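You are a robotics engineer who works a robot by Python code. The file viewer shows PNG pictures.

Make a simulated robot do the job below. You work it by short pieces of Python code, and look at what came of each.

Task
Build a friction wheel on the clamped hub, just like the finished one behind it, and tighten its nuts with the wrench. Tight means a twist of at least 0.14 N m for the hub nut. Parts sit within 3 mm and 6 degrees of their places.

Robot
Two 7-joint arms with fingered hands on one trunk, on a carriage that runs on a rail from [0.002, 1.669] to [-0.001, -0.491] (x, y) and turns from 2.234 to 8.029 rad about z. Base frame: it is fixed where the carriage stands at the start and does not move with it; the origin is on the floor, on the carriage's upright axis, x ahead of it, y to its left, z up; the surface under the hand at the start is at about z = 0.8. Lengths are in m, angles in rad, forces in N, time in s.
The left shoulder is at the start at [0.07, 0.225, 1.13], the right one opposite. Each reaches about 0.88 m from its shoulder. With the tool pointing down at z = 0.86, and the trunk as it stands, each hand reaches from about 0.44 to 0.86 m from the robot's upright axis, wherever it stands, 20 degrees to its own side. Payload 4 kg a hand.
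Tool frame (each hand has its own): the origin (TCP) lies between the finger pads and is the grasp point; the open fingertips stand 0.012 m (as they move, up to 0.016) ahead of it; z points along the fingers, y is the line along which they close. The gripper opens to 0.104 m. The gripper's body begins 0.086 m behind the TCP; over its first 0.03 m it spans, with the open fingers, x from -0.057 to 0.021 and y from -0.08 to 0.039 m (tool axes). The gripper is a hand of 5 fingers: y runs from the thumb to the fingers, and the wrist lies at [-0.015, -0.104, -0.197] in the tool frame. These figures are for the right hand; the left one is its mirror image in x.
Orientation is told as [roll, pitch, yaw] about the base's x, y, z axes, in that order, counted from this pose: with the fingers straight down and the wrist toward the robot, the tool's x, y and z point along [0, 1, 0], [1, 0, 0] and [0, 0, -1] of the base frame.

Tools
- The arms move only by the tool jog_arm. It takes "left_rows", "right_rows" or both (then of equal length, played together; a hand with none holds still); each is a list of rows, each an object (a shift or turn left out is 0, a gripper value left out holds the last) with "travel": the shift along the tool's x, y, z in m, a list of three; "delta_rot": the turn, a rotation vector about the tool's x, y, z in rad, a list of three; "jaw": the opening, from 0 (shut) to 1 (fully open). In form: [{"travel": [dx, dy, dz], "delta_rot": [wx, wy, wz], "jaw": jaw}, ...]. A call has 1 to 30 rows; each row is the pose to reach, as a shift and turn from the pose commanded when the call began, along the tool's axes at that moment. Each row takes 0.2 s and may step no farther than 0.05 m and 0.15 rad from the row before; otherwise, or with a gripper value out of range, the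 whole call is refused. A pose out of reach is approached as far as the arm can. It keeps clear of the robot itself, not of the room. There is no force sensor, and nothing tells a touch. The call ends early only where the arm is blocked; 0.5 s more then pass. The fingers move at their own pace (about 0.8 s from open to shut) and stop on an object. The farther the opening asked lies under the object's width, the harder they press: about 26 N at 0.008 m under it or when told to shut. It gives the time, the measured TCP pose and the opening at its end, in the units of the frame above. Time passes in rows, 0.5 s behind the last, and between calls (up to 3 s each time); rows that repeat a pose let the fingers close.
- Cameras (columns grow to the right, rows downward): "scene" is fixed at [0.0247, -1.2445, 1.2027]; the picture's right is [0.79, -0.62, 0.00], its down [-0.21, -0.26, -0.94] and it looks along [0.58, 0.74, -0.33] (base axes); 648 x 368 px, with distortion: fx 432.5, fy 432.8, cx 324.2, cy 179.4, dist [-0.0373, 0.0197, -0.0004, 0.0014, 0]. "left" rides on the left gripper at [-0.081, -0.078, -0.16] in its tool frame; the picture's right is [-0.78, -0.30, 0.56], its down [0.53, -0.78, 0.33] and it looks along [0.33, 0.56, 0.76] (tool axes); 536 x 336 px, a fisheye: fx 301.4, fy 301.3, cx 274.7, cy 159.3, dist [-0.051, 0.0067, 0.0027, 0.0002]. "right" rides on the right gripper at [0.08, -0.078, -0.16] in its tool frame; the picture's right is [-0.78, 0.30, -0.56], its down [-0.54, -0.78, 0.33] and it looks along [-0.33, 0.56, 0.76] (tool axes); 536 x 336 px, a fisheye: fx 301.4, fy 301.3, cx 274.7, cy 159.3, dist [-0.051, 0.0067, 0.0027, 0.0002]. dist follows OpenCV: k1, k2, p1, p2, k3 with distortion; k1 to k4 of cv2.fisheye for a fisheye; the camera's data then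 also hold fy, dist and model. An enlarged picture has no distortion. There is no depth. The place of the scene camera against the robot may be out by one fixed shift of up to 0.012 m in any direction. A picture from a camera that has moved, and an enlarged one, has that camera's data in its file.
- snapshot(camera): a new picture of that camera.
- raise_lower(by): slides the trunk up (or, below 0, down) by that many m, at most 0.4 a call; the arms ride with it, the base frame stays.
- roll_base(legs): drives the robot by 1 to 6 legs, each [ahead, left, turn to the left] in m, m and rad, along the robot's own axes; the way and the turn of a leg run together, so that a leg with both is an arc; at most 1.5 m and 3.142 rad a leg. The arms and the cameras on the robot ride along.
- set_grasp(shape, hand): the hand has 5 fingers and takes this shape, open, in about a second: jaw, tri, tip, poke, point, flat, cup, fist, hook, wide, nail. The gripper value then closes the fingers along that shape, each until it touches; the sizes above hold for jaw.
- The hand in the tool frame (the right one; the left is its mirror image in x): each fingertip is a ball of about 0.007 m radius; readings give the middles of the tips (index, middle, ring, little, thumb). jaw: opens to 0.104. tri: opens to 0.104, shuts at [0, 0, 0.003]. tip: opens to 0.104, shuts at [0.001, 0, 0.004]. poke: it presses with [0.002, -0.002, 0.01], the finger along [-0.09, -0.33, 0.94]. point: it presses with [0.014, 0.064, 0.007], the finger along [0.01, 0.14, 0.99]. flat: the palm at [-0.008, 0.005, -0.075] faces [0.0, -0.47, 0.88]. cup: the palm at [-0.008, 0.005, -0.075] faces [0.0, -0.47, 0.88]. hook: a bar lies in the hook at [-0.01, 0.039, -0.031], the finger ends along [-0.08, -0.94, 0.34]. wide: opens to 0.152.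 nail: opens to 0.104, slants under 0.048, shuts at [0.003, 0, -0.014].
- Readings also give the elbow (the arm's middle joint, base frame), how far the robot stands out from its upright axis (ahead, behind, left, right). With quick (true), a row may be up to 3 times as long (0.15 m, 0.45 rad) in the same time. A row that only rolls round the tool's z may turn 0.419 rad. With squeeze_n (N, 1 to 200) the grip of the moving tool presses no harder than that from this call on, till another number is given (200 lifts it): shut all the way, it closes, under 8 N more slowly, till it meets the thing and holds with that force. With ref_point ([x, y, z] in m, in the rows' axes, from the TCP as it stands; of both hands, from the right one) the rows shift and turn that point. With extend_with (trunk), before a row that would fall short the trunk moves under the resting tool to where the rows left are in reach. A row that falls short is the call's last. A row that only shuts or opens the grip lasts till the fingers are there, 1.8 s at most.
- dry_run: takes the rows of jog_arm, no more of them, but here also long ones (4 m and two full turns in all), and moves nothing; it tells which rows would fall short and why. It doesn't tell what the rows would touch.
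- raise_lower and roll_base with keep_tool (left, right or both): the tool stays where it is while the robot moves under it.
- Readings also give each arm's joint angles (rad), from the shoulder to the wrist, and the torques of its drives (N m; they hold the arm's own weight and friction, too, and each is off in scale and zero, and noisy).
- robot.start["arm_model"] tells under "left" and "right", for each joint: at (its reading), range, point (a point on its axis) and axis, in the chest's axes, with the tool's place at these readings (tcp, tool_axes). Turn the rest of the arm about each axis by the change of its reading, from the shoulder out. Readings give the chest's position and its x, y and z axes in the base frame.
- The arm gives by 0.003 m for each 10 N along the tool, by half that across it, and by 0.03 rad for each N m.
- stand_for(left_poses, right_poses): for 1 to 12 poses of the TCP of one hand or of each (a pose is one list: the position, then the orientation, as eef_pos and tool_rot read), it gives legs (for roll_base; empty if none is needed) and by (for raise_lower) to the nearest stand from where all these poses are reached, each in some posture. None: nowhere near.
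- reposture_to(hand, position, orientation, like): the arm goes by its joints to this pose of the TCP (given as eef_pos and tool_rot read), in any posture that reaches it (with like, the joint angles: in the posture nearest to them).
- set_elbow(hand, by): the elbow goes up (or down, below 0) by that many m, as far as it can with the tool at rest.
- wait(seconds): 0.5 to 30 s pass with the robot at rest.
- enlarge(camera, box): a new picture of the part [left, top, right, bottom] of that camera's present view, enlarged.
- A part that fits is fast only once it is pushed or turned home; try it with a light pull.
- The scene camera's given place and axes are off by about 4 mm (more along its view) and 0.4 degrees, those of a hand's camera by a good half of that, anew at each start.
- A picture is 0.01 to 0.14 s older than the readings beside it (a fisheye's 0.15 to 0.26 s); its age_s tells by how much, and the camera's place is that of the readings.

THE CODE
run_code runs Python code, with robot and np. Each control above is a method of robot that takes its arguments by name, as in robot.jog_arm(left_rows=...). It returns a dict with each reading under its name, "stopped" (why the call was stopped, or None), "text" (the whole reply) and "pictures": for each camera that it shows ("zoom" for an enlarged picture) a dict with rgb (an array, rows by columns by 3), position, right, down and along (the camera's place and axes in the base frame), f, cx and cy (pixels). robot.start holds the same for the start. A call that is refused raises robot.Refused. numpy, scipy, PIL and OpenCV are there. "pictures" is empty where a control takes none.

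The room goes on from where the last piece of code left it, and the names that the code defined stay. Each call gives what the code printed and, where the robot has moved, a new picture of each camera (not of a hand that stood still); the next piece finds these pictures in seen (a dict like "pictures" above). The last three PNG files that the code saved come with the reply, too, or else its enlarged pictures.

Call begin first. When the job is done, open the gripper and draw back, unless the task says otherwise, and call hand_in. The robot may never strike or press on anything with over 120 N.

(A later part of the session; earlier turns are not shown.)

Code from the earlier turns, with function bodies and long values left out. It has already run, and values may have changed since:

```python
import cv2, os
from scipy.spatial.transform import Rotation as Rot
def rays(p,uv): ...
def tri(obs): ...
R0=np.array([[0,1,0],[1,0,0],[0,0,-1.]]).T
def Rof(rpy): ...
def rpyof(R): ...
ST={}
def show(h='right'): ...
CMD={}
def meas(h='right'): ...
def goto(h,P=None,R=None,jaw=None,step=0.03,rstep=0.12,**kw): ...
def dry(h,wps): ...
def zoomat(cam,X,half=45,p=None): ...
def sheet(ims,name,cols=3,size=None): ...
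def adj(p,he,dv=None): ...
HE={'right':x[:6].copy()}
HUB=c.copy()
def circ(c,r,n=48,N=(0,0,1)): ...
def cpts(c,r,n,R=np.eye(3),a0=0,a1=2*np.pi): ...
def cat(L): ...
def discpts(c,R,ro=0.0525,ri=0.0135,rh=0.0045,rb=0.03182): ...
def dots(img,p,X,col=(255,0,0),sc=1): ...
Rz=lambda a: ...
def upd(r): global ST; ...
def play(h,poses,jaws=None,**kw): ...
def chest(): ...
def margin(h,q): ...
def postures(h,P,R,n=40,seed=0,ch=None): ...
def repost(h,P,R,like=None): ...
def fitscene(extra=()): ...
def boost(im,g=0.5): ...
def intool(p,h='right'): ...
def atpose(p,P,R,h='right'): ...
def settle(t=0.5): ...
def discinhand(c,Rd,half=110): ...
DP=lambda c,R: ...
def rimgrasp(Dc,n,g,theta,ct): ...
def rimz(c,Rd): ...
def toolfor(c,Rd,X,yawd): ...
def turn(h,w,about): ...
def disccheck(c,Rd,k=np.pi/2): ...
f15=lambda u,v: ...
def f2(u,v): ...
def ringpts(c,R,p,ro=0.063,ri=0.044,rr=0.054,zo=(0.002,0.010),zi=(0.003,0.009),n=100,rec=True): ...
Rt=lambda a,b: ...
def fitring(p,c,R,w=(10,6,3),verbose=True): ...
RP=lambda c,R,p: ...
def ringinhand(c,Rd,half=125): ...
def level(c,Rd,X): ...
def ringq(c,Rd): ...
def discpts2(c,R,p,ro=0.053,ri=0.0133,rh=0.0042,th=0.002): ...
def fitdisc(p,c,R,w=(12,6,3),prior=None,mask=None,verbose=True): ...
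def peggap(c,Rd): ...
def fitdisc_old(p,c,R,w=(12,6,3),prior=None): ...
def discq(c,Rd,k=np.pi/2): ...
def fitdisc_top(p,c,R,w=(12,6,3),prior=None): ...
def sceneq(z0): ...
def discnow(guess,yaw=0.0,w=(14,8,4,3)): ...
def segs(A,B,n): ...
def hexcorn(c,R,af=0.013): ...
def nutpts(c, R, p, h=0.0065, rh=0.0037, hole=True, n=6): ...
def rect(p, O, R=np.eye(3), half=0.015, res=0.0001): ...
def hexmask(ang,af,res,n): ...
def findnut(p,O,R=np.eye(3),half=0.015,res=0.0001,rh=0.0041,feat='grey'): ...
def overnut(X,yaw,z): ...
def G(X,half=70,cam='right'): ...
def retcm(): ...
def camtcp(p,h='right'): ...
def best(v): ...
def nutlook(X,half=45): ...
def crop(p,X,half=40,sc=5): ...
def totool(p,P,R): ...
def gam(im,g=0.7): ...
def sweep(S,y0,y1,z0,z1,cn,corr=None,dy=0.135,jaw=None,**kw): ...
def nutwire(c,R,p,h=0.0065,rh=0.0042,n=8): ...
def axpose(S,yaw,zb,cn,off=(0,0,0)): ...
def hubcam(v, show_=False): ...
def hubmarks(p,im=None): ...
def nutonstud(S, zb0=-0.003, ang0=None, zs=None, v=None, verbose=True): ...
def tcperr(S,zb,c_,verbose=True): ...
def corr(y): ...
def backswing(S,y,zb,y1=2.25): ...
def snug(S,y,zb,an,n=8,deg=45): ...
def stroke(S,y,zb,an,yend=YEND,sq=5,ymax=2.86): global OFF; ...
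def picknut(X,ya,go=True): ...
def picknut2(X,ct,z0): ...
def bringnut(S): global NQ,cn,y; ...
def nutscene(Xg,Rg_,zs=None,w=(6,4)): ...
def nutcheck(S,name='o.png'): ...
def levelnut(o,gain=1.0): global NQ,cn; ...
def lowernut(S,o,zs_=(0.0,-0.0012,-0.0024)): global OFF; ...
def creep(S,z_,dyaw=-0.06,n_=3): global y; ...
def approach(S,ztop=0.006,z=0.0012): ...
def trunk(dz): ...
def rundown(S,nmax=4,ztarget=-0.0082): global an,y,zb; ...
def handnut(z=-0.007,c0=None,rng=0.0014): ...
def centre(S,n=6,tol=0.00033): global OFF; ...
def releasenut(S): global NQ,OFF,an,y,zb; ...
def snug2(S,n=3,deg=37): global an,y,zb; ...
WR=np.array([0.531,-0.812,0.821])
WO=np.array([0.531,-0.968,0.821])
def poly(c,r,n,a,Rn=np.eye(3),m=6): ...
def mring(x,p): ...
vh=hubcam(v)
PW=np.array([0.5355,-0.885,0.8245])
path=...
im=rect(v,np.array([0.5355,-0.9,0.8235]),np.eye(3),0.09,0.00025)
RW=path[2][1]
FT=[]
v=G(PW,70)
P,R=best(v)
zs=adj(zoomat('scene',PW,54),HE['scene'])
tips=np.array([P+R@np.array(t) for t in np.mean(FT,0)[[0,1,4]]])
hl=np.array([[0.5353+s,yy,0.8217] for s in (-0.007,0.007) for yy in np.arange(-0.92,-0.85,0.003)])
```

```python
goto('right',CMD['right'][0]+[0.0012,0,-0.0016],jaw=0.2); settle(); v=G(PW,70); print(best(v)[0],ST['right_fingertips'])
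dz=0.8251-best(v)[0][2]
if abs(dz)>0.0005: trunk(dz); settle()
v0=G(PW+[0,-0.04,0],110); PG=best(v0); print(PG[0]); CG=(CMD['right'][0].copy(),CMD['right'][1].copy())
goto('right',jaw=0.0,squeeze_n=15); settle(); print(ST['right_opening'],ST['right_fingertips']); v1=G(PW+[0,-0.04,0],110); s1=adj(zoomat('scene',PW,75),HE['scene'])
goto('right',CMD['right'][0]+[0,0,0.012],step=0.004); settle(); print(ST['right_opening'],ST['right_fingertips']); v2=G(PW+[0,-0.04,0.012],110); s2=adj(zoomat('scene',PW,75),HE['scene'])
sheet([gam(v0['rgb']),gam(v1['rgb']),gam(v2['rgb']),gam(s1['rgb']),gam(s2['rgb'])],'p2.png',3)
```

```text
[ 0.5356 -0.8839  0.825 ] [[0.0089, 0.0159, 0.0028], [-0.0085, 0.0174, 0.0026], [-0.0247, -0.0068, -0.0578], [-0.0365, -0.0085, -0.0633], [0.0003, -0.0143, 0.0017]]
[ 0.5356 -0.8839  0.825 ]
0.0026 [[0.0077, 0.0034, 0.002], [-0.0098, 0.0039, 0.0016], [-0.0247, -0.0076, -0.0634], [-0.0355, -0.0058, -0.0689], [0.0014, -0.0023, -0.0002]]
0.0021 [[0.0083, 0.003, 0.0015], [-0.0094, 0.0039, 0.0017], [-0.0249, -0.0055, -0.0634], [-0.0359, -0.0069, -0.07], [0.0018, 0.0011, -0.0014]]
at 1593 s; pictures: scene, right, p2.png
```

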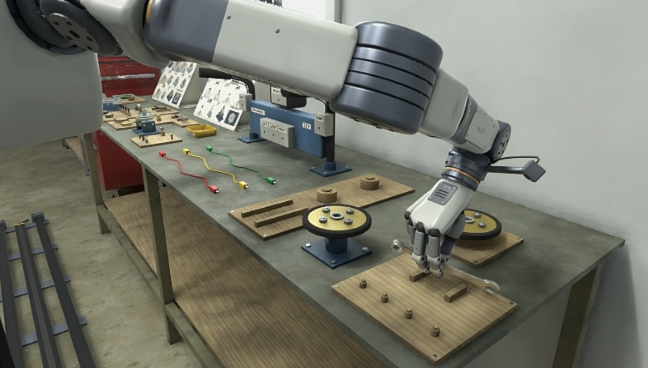

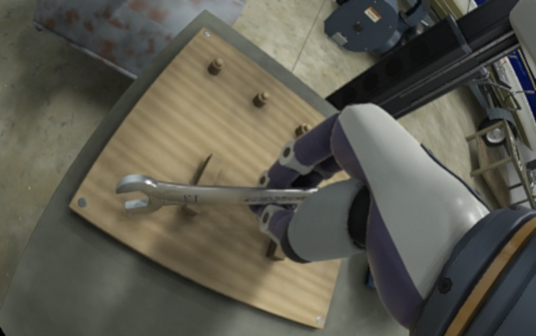

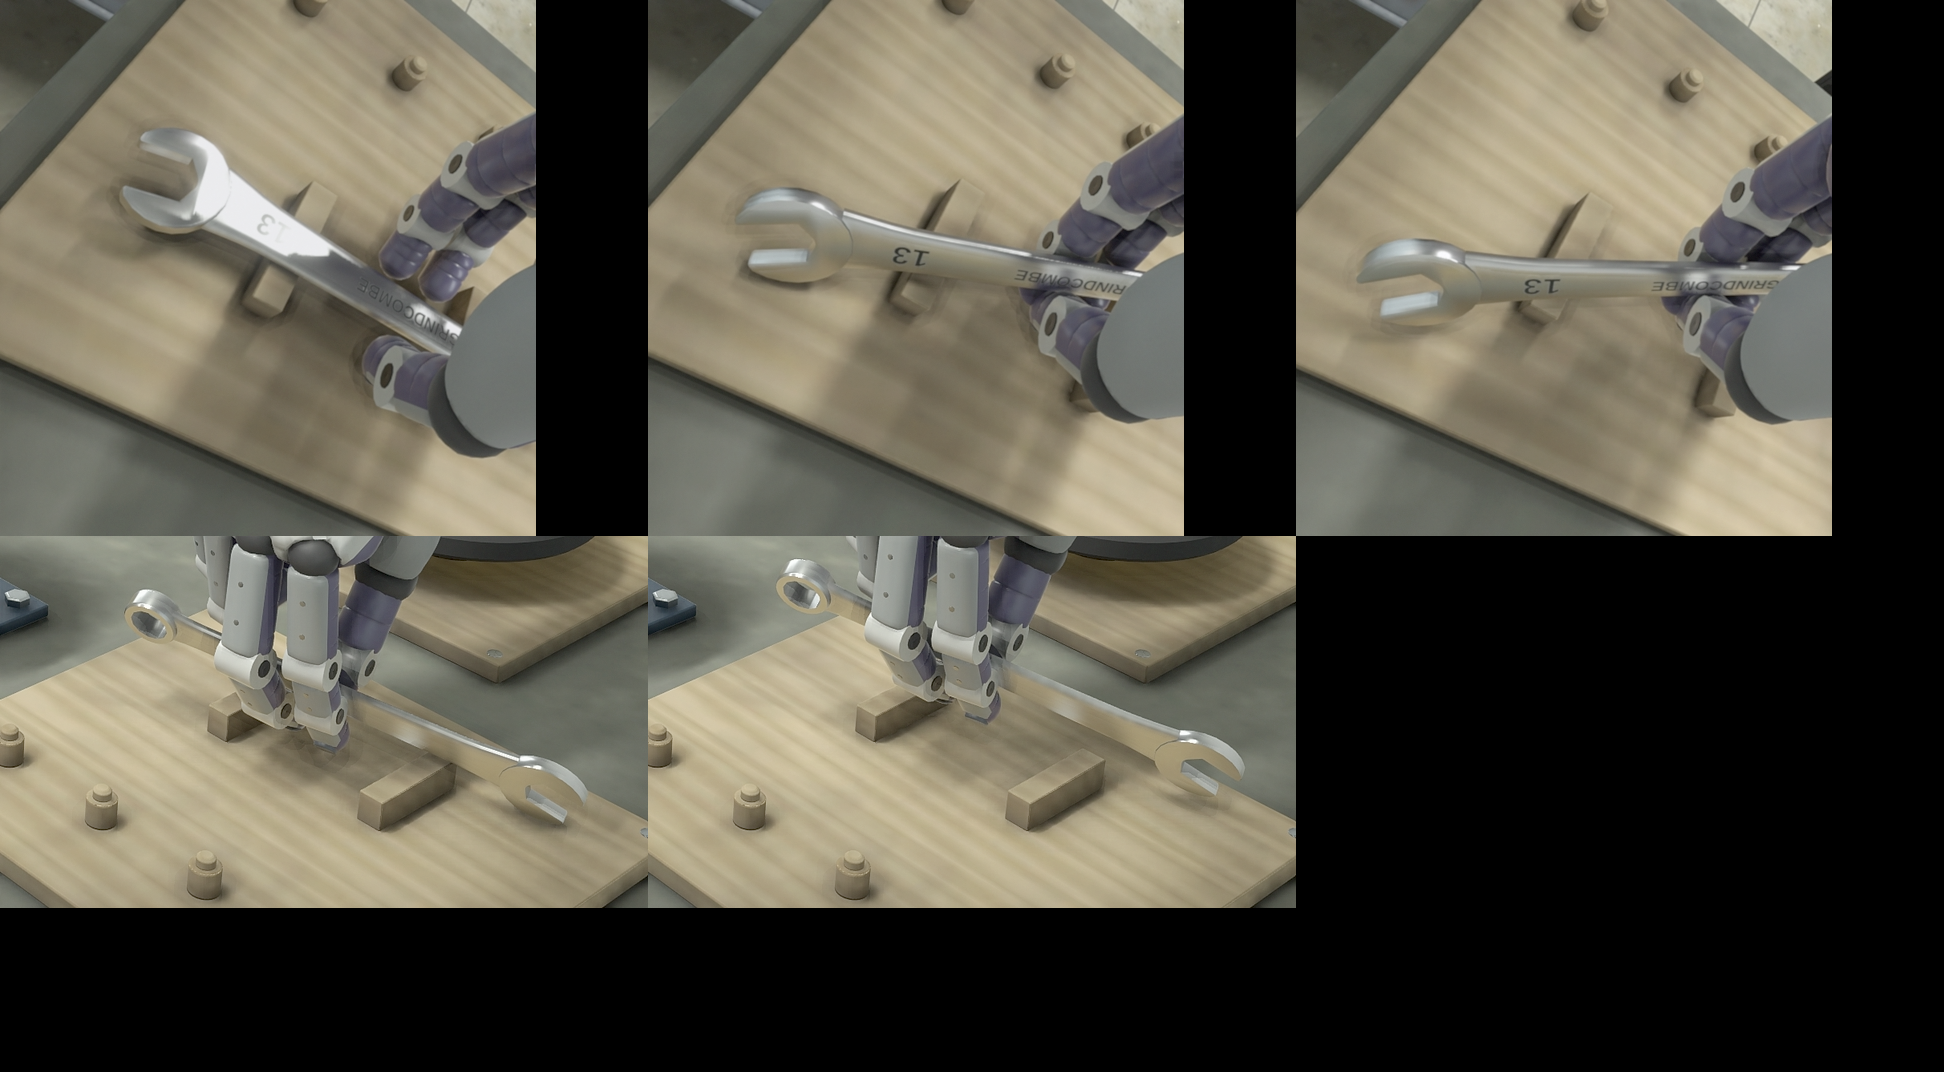

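```python
Xh,e=tri([(v2,(1432-1296,285)),(s2,(1203-648,762-536))]); print(Xh,e)
d=rays(s2,(806-648,588-536))[0]; ts=np.linspace(0.6,0.9,3001); C=s2['position']+ts[:,None]*d; L=np.linalg.norm(C-Xh,axis=1); i=np.where(np.diff(np.sign(L-0.1505)))[0]; print(C[i])
print(best(v2)[0])
```

```text
[ 0.5662 -0.9591  0.8289] [0.0004, 0.0004]
[[ 0.4724 -0.8546  0.8831]
 [ 0.5078 -0.8235  0.858 ]]
[ 0.5352 -0.884   0.8349]
at 1593 s; pictures: none, as the robot has not moved
```

```python
n=np.cross(rays(v2,(1500-1296,281))[0],rays(v2,(1795-1296,280))[0]); t=(v2['position']-s2['position'])@n/(d@n); Xr=s2['position']+t*d; print(Xr,np.linalg.norm(Xr-Xh)); u=(Xh-Xr)/np.linalg.norm(Xh-Xr); print(u,np.degrees(np.arctan2(u[0],-u[1])),np.degrees(np.arcsin(u[2])))
P,R=best(v2); tt=(P[1]-Xr[1])/u[1]; print(Xr+tt*u, R.T@(Xr+tt*u-P))
vv=G(PW+[0,0,0.02],45); ss=adj(zoomat('scene',PW+[0,0,0.02],54),HE['scene']); sheet([gam(vv['rgb']),gam(crop(ss,PW+[0,0,0.02],100,3)['rgb'])],'p3.png',2)
```

```text
[ 0.4996 -0.8307  0.8639] 0.14879620853791803
[ 0.4477 -0.8628 -0.2346] 27.424498825819715 -13.569081492268154
[ 0.5272 -0.884   0.8494] [ 0.      0.008  -0.0144]
at 1593 s; pictures: p3.png
```

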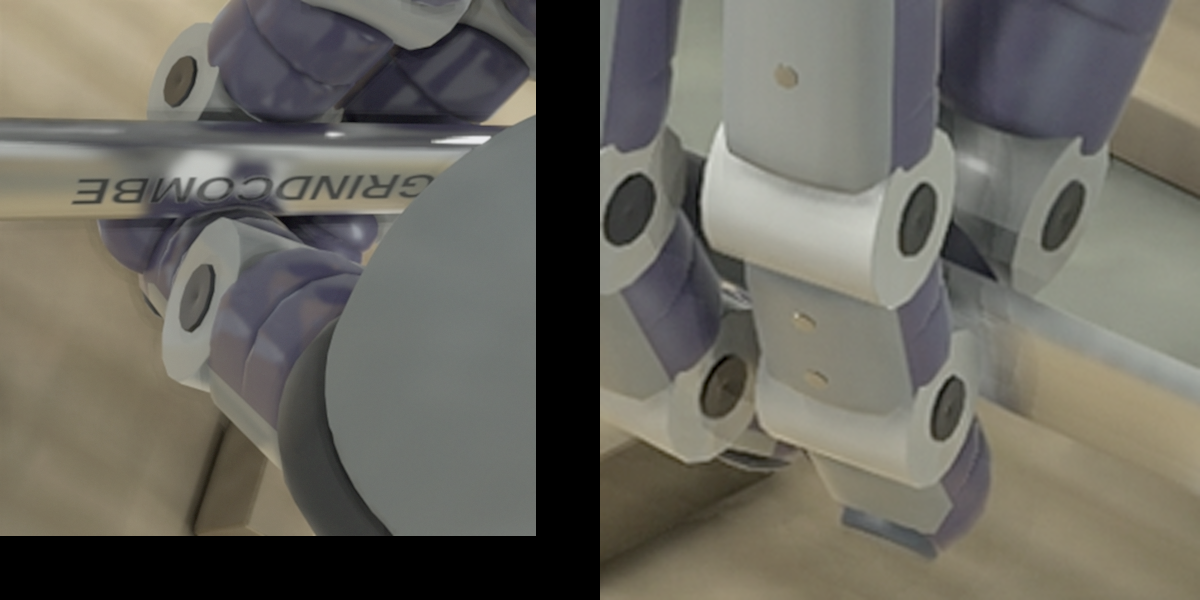

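```python
H=Xr+tt*u; tgt=np.array([0,-1.0,0])
Q1=Rz(-np.arctan2(u[0],-u[1])); u1=Q1@u; Q2=Rot.from_rotvec([np.arcsin(u1[2]),0,0]).as_matrix(); print(Q2@u1)
Q3=Rot.from_rotvec([0,np.radians(-12),0]).as_matrix(); Q=Q3@Q2@Q1; print(Q3@np.array([-1.0,0,0]))
P,R=best(v2); Ht=R.T@(H-P); Rn=Q@CMD['right'][1]
def hp(z): return np.array([0.535,-0.884,z])-Rn@Ht,Rn
print(hp(0.836)[0],rpyof(Rn)); t=dry('right',[(CMD['right'][0]+[0,0,0.008],CMD['right'][1]),hp(0.857),hp(0.836)]); print(t)
if t.startswith('every'):
    goto('right',CMD['right'][0]+[0,0,0.008],step=0.004); goto('right',*hp(0.857),rstep=0.04); goto('right',*hp(0.845),step=0.004); settle()
    v3=G(PW+[0,-0.04,0.02],110); s3=adj(zoomat('scene',PW,75),HE['scene']); sheet([gam(v3['rgb']),gam(s3['rgb'])],'p4.png',2); print(ST['right_opening'],best(v3)[0])
```

```text
[-0. -1.  0.]
[-0.9781  0.     -0.2079]
[ 0.5447 -0.891   0.8246] [0.113  0.2945 2.6546]
every row is in reach
right fingertips at the last pose, as now bent (base frame): [[0.538, -0.897, 0.824], [0.547, -0.882, 0.822], [0.548, -0.857, 0.885], [0.554, -0.847, 0.89], [0.542, -0.891, 0.826]]
0.0016 [ 0.5457 -0.8902  0.8348]
at 1599 s; pictures: scene, right, p4.png
```

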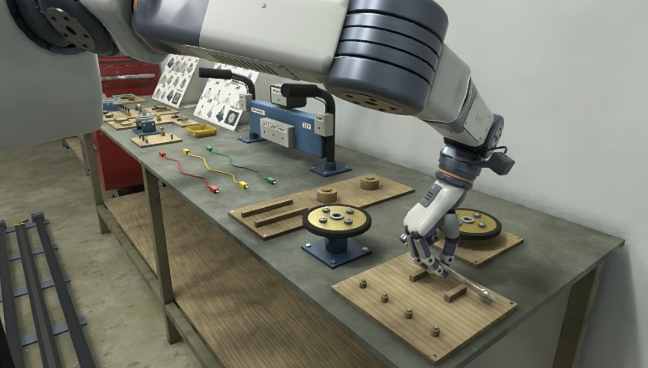

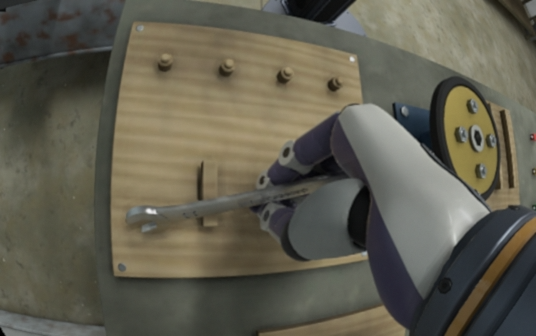

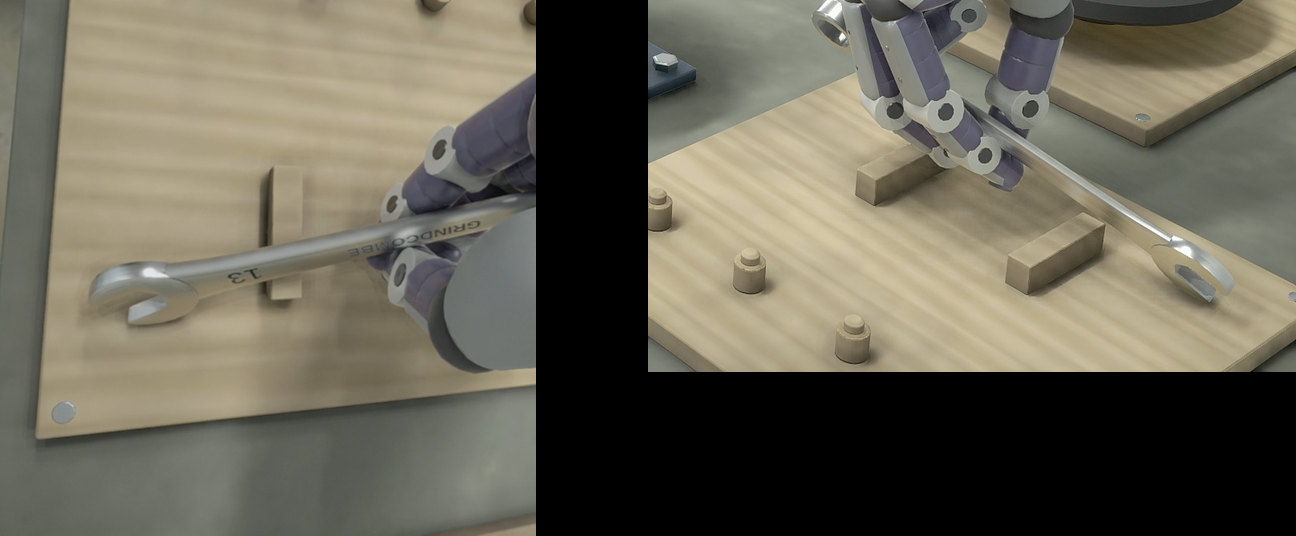

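```python
def wr2(v,s,hv,hs,l1,l2,rs):
    Xh,e=tri([(v,hv),(s,hs)]); d=rays(s,rs)[0]; n=np.cross(rays(v,l1)[0],rays(v,l2)[0]); t=(v['position']-s['position'])@n/(d@n); Xr=s['position']+t*d; u=(Xh-Xr)/np.linalg.norm(Xh-Xr)
    print(Xh,e,Xr,np.linalg.norm(Xr-Xh),np.degrees(np.arctan2(u[0],-u[1])),np.degrees(np.arcsin(u[2]))); return Xh,Xr,u
Xh,Xr,u=wr2(v3,s3,(146,294),(1194-648,270),(230,269),(520,207),(834-648,23))
for yy in (-0.926,-0.884,-0.857): print(Xr+(yy-Xr[1])/u[1]*u)
```

```text
[ 0.551  -0.9677  0.8217] [0.0008, 0.0008] [ 0.5201 -0.8257  0.8675] 0.15240325473150745 12.292578694427286 -17.484461274884595
[ 0.5419 -0.926   0.8351]
[ 0.5328 -0.884   0.8487]
[ 0.5269 -0.857   0.8574]
at 1599 s; pictures: none, as the robot has not moved
```

```python
goto('right',CMD['right'][0]+[0.002,0,-0.0135],step=0.003); settle(); ims=[gam(adj(zoomat('scene',PW,75),HE['scene'])['rgb'])]
for j in (0.06,0.10,0.14,0.19):
    goto('right',jaw=j); settle(); print(ST['right_opening']); ims.append(gam(adj(zoomat('scene',PW,75),HE['scene'])['rgb']))
ims.append(gam(G(PW+[0,-0.04,0],110)['rgb'])[80:452])
sheet(ims,'p5.png',3)
```

```text
0.0054
0.01
0.0127
0.0186
at 1606 s; pictures: scene, right, p5.png
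```

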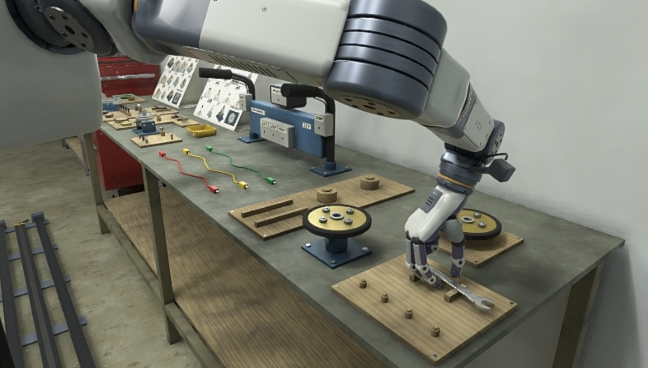

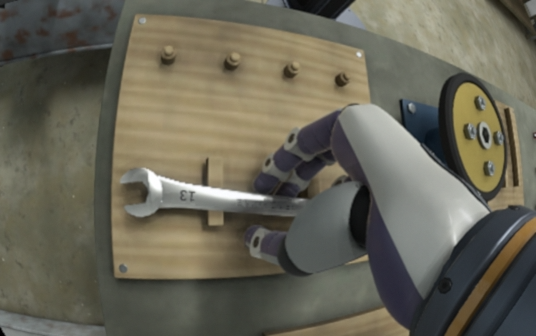

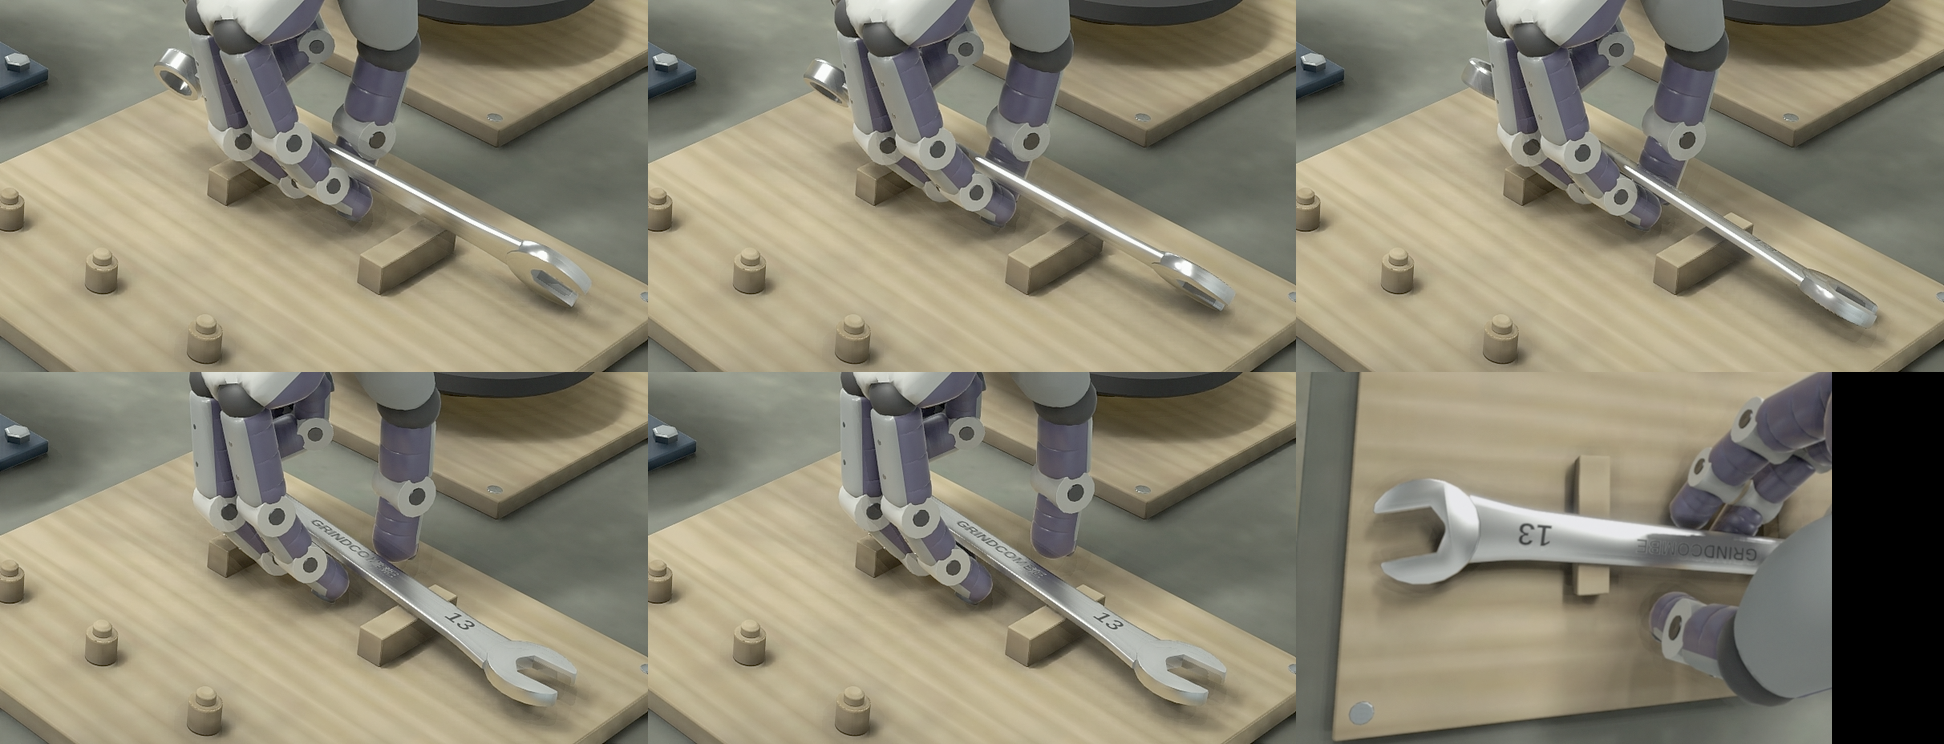

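```python
ims=[]
goto('right',CMD['right'][0]+[-0.002,-0.003,0],jaw=0.25); settle(); ims.append(gam(adj(zoomat('scene',PW,75),HE['scene'])['rgb']))
goto('right',CMD['right'][0]+[-0.002,-0.003,0],jaw=0.32); settle(); ims.append(gam(adj(zoomat('scene',PW,75),HE['scene'])['rgb']))
ims.append(gam(G(PW+[0,-0.04,0],110)['rgb'])[80:452]); sheet(ims,'p6.png',3)
```

```text
at 1609 s; pictures: scene, right, p6.png
```

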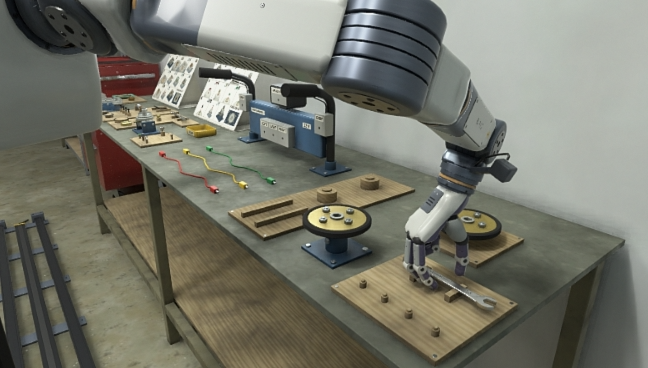

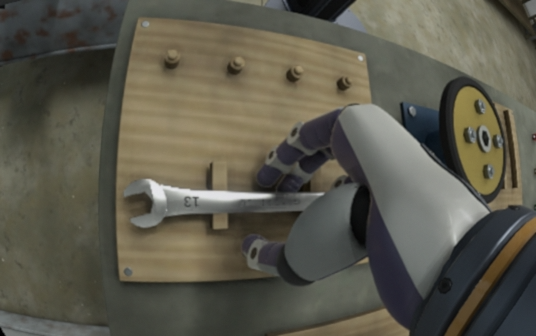

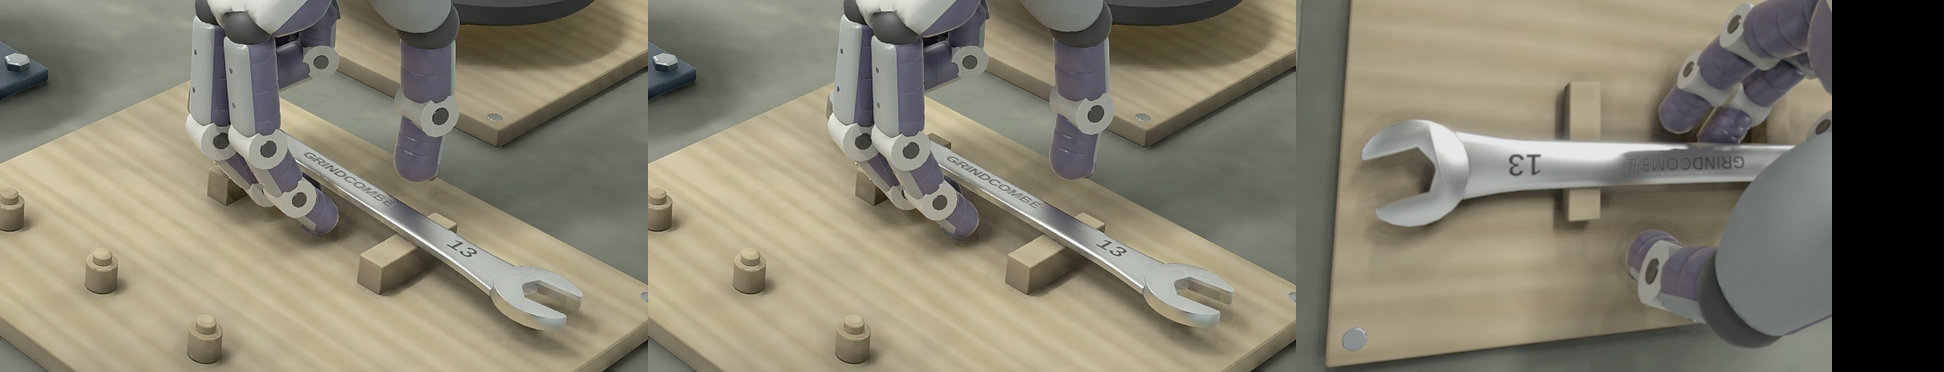

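```python
goto('right',CMD['right'][0]+[-0.005,-0.001,0.001],jaw=0.36); settle()
goto('right',CMD['right'][0]+[0,0,0.012],step=0.004); goto('right',CMD['right'][0]+[0,0,0.025],step=0.012)
goto('right',PW+[0,0,0.04],RW,rstep=0.08); settle()
v=G((WR+WO)/2,120); im=rect(v,np.array([0.5355,-0.9,0.8235]),np.eye(3),0.1,0.00025); zs=adj(zoomat('scene',PW+[0,0,0.01],75),HE['scene'])
sheet([gam(im),gam(zs['rgb'])],'p7.png',2)
```

```text
at 1615 s; pictures: scene, right, p7.png
```

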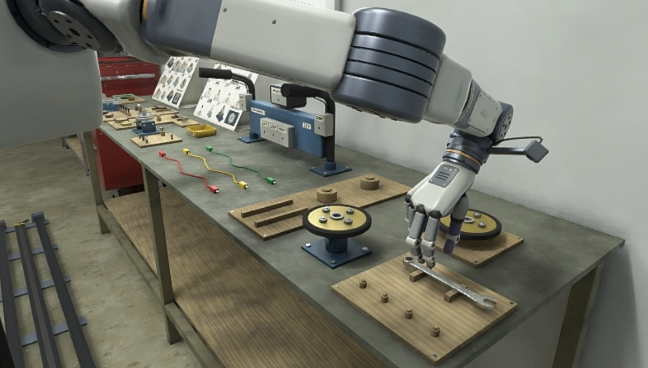

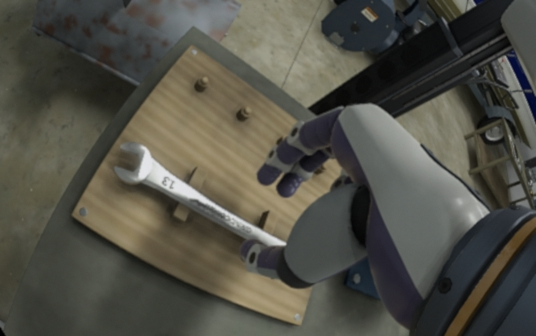

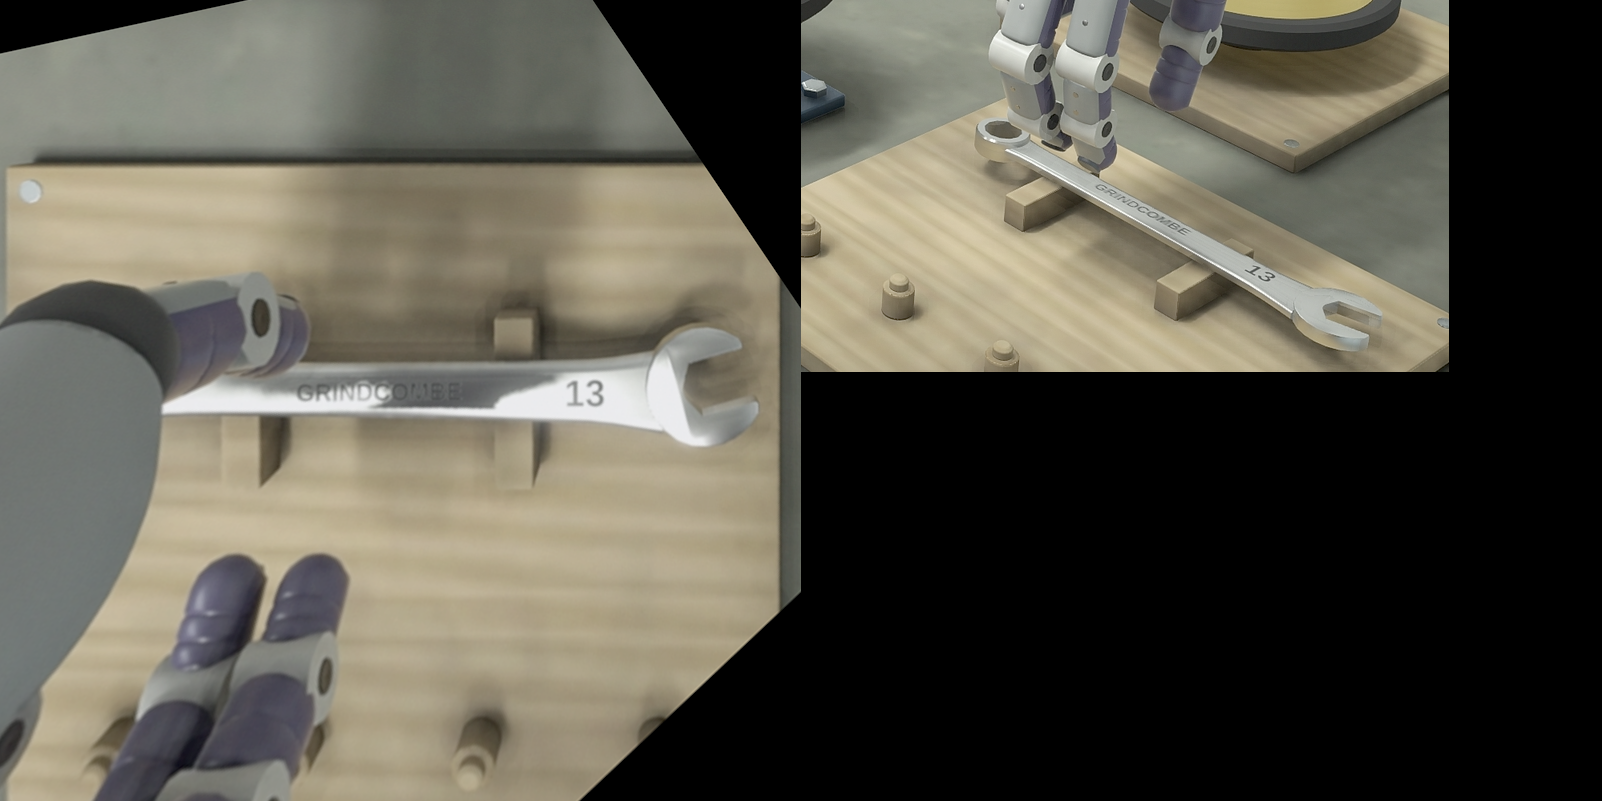

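```python
upd(robot.set_grasp(shape='nail',hand='right')); goto('right',jaw=0.25)
WC=np.array([0.538,-0.904,0.8217])
Pn=WC+[0.0,0.003,0]; Pn[2]=0.8148
goto('right',np.r_[Pn[:2],0.84],RW,step=0.012); goto('right',Pn+[0,0,0.004],RW,step=0.006); settle(); v=G(WC,70); P,R=best(v); print(P)
goto('right',CMD['right'][0]+Pn-P,step=0.003); settle(); v=G(WC,70); P,R=best(v); print(P,ST['right_fingertips'])
if abs(Pn[2]-P[2])>0.0005: trunk(Pn[2]-P[2]); settle()
v0=G(WC,60); print(best(v0)[0]); s0=adj(zoomat('scene',WC,54),HE['scene'])
sheet([gam(v0['rgb']),gam(crop(s0,WC,100,3)['rgb'])],'p8.png',2)
```

```text
[ 0.5359 -0.9003  0.8203]
[ 0.5392 -0.9013  0.8142] [[0.0018, 0.0201, -0.0124], [-0.0097, -0.0038, -0.0464], [-0.0247, -0.0072, -0.0566], [-0.0366, -0.0078, -0.0621], [0.002, -0.0205, -0.0149]]
[ 0.5382 -0.9011  0.8157]
at 1623 s; pictures: scene, right, p8.png
```

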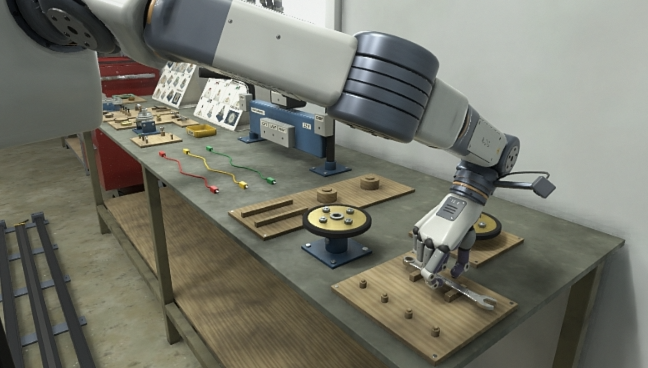

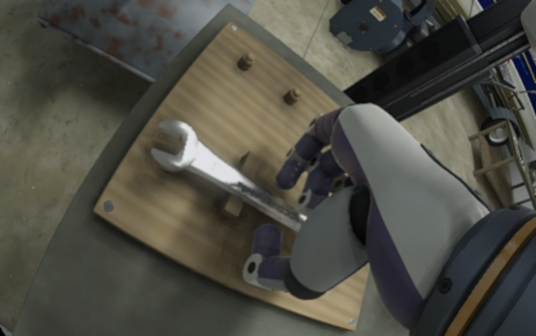

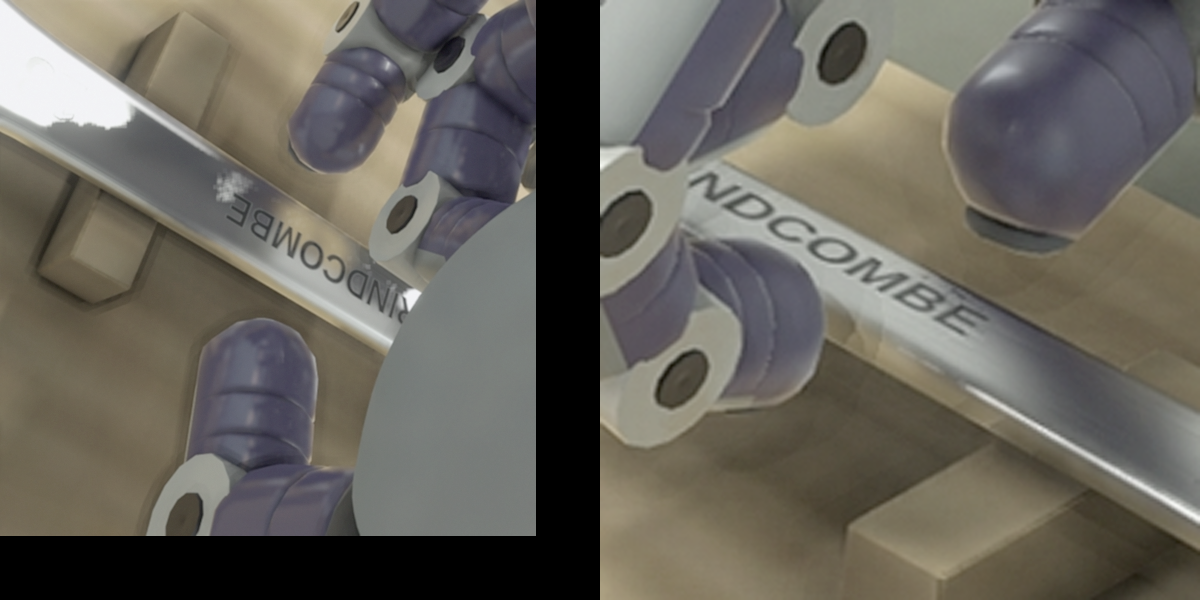

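```python
def wpics():
    v=G(WC,60); s=adj(zoomat('scene',WC,54),HE['scene']); vb=G(WC+[0,-0.04,0],110)
    return [gam(v['rgb']),gam(crop(s,WC,89,3)['rgb']),gam(vb['rgb'])]
trunk(-0.0005); settle()
goto('right',jaw=0.13); settle(); print(ST['right_opening'],ST['right_fingertips']); ims=wpics()
goto('right',jaw=0.0,squeeze_n=5); settle(); print(ST['right_opening'],ST['right_fingertips']); ims+=wpics(); sheet(ims,'p9.png',3)
```

```text
0.0131 [[0.0034, 0.0141, -0.0125], [-0.0097, -0.0038, -0.0464], [-0.0249, -0.0072, -0.0551], [-0.0358, -0.008, -0.0614], [0.0024, -0.0145, -0.0146]]
0.0082 [[0.0041, 0.0108, -0.0128], [-0.0091, -0.004, -0.0556], [-0.0241, -0.0071, -0.0625], [-0.0358, -0.0068, -0.0679], [0.0027, -0.0143, -0.0153]]
at 1628 s; pictures: scene, right, p9.png
```

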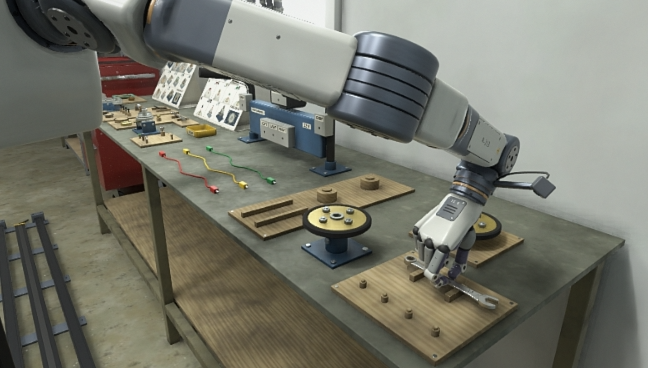

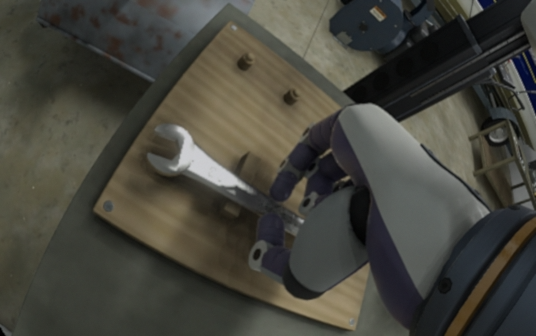

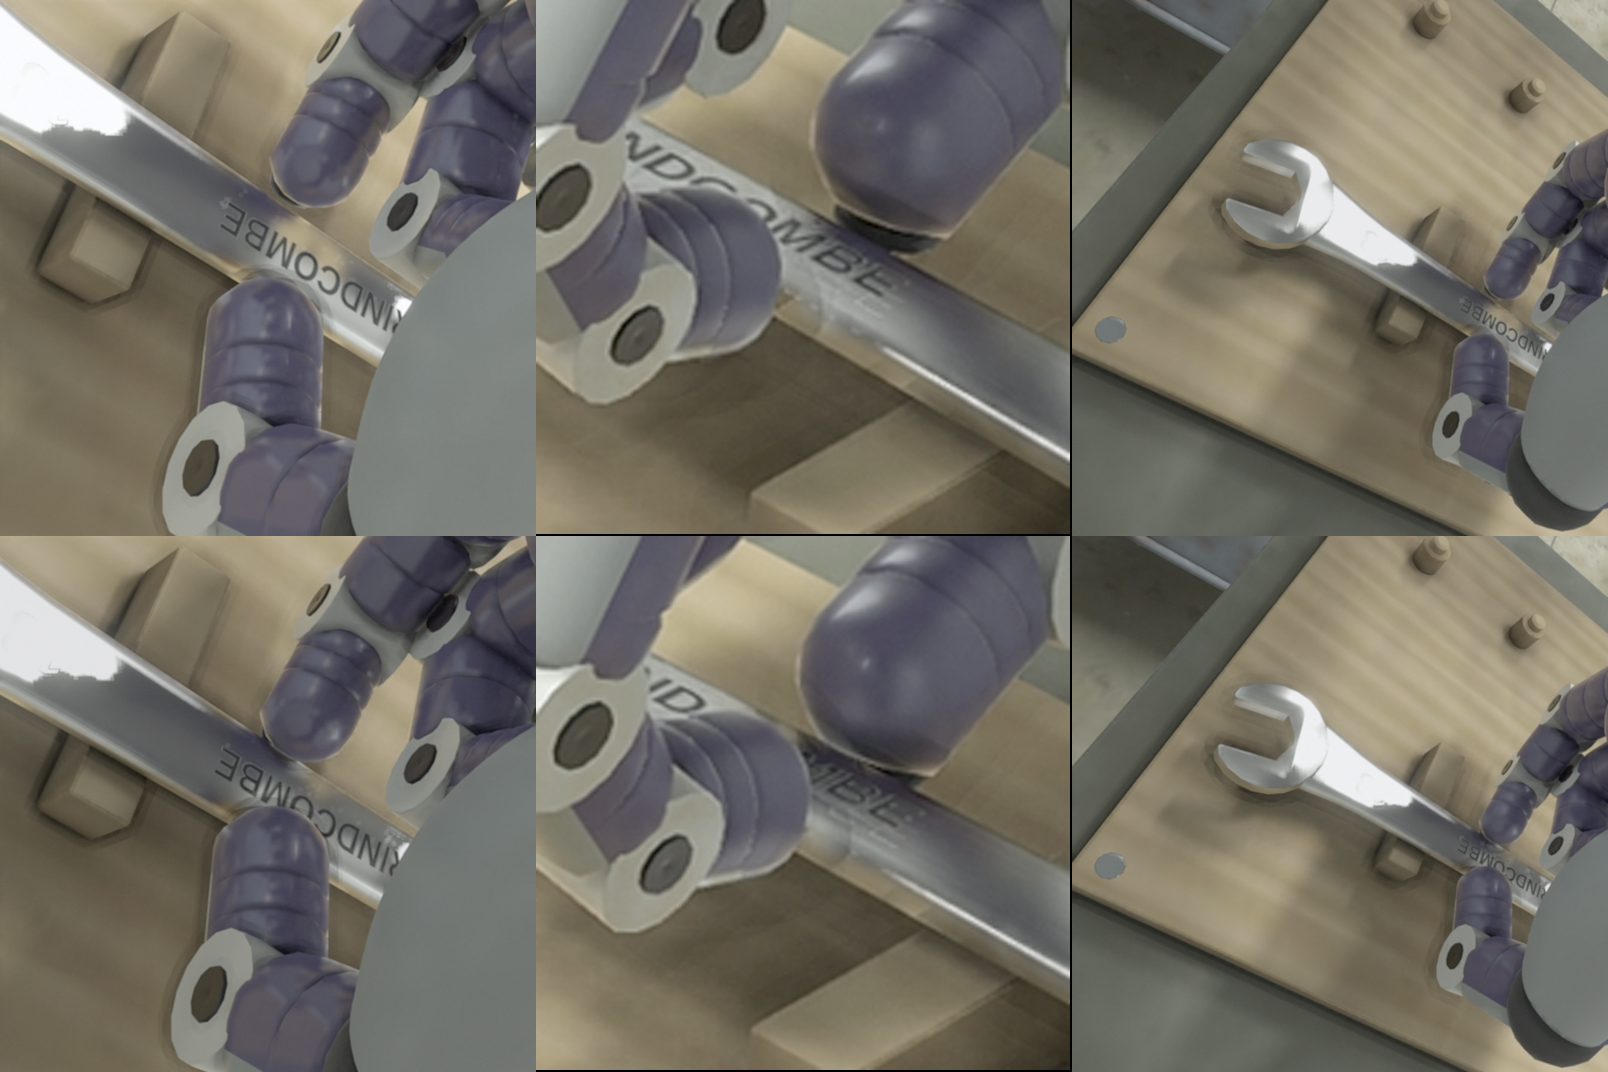

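```python
goto('right',jaw=0.2); settle(); trunk(-0.003); settle()
goto('right',jaw=0.14); settle(); print(ST['right_opening'],ST['right_fingertips']); ims=wpics()
goto('right',jaw=0.0,squeeze_n=5); settle(); print(ST['right_opening'],ST['right_fingertips']); ims+=wpics(); sheet(ims,'p10.png',3); print(best(G(WC,60))[0])
```

```text
0.0151 [[0.0024, 0.0145, -0.0138], [-0.0088, -0.0038, -0.0472], [-0.0256, -0.0069, -0.055], [-0.0354, -0.0076, -0.0609], [0.0022, -0.0148, -0.0153]]
0.0085 [[0.0025, 0.0111, -0.0134], [-0.0088, -0.0032, -0.0562], [-0.025, -0.007, -0.0624], [-0.0354, -0.0074, -0.0692], [0.0034, -0.0136, -0.0147]]
[ 0.539  -0.9018  0.812 ]
at 1634 s; pictures: scene, left, p10.png
```

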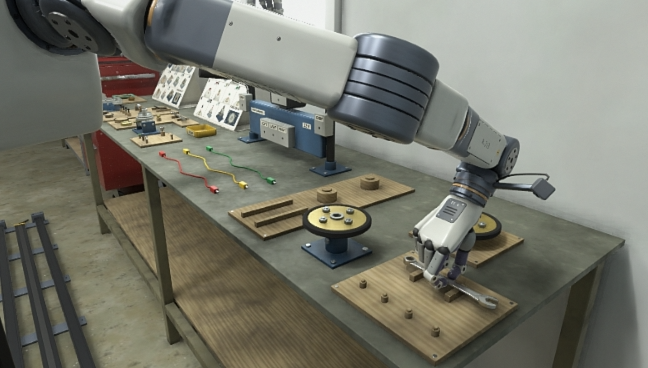

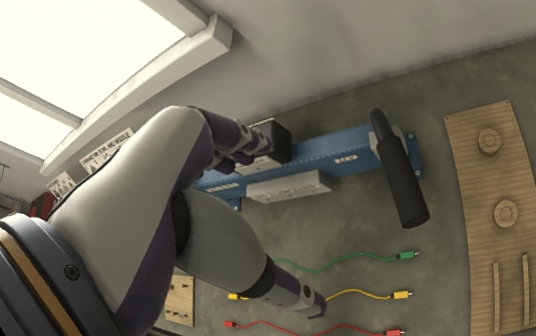

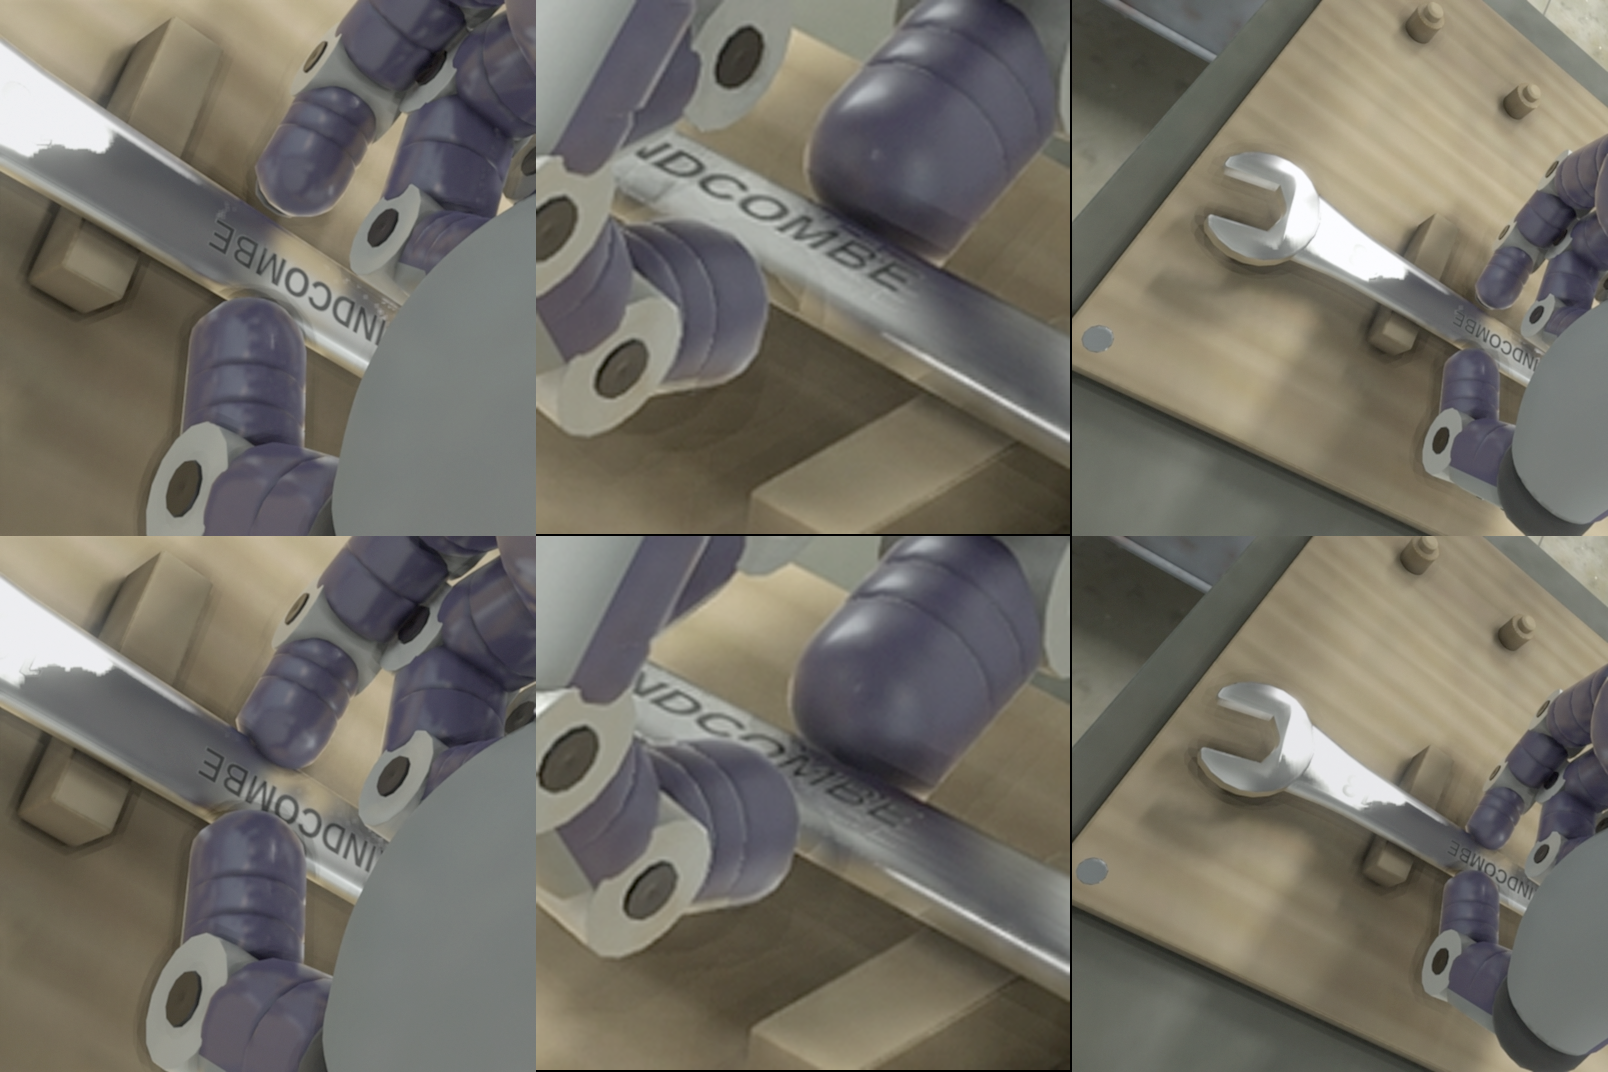

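```python
def pinchpic():
    P,R=meas(); vz=intool(G(P+R@np.array([0.003,-0.002,-0.012]),40))
    return rect(vz,np.array([0.003,-0.001,-0.014]),R0.T,0.02,0.0001)
def sepm(im):
    pur=(im[...,2].astype(float)>im[...,1]*1.17); pur=cv2.morphologyEx(pur.astype(np.uint8),cv2.MORPH_OPEN,np.ones((9,9),np.uint8))>0
    c=pur[:,170:230].mean(1)>0.3; i=np.where(~c[100:300])[0]; return (i.min()+100,i.max()+100) if len(i) else None
ims=[gam(pinchpic())]; print(0,sepm(pinchpic()),ST['right_opening'])
for k in range(3):
    goto('right',jaw=0.17); trunk(0.0007); settle()
    goto('right',jaw=0.0,squeeze_n=5); settle(); im=pinchpic(); ims.append(gam(im)); print(k+1,sepm(im),ST['right_opening'],ST['right_fingertips'][0],ST['right_fingertips'][4],best(G(WC,60))[0])
sheet(ims,'p11.png',4)
```

```text
0 (np.int64(166), np.int64(241)) 0.0085
1 (np.int64(156), np.int64(245)) 0.0085 [0.0033, 0.0096, -0.0139] [0.0033, -0.0123, -0.0156] [ 0.5382 -0.9002  0.813 ]
2 (np.int64(157), np.int64(252)) 0.0086 [0.0048, 0.0104, -0.0134] [0.0028, -0.0132, -0.0149] [ 0.5389 -0.9002  0.814 ]
3 (np.int64(153), np.int64(257)) 0.0088 [0.0042, 0.0099, -0.0137] [0.0028, -0.0137, -0.0153] [ 0.5391 -0.9005  0.8142]
at 1646 s; pictures: scene, p11.png
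```

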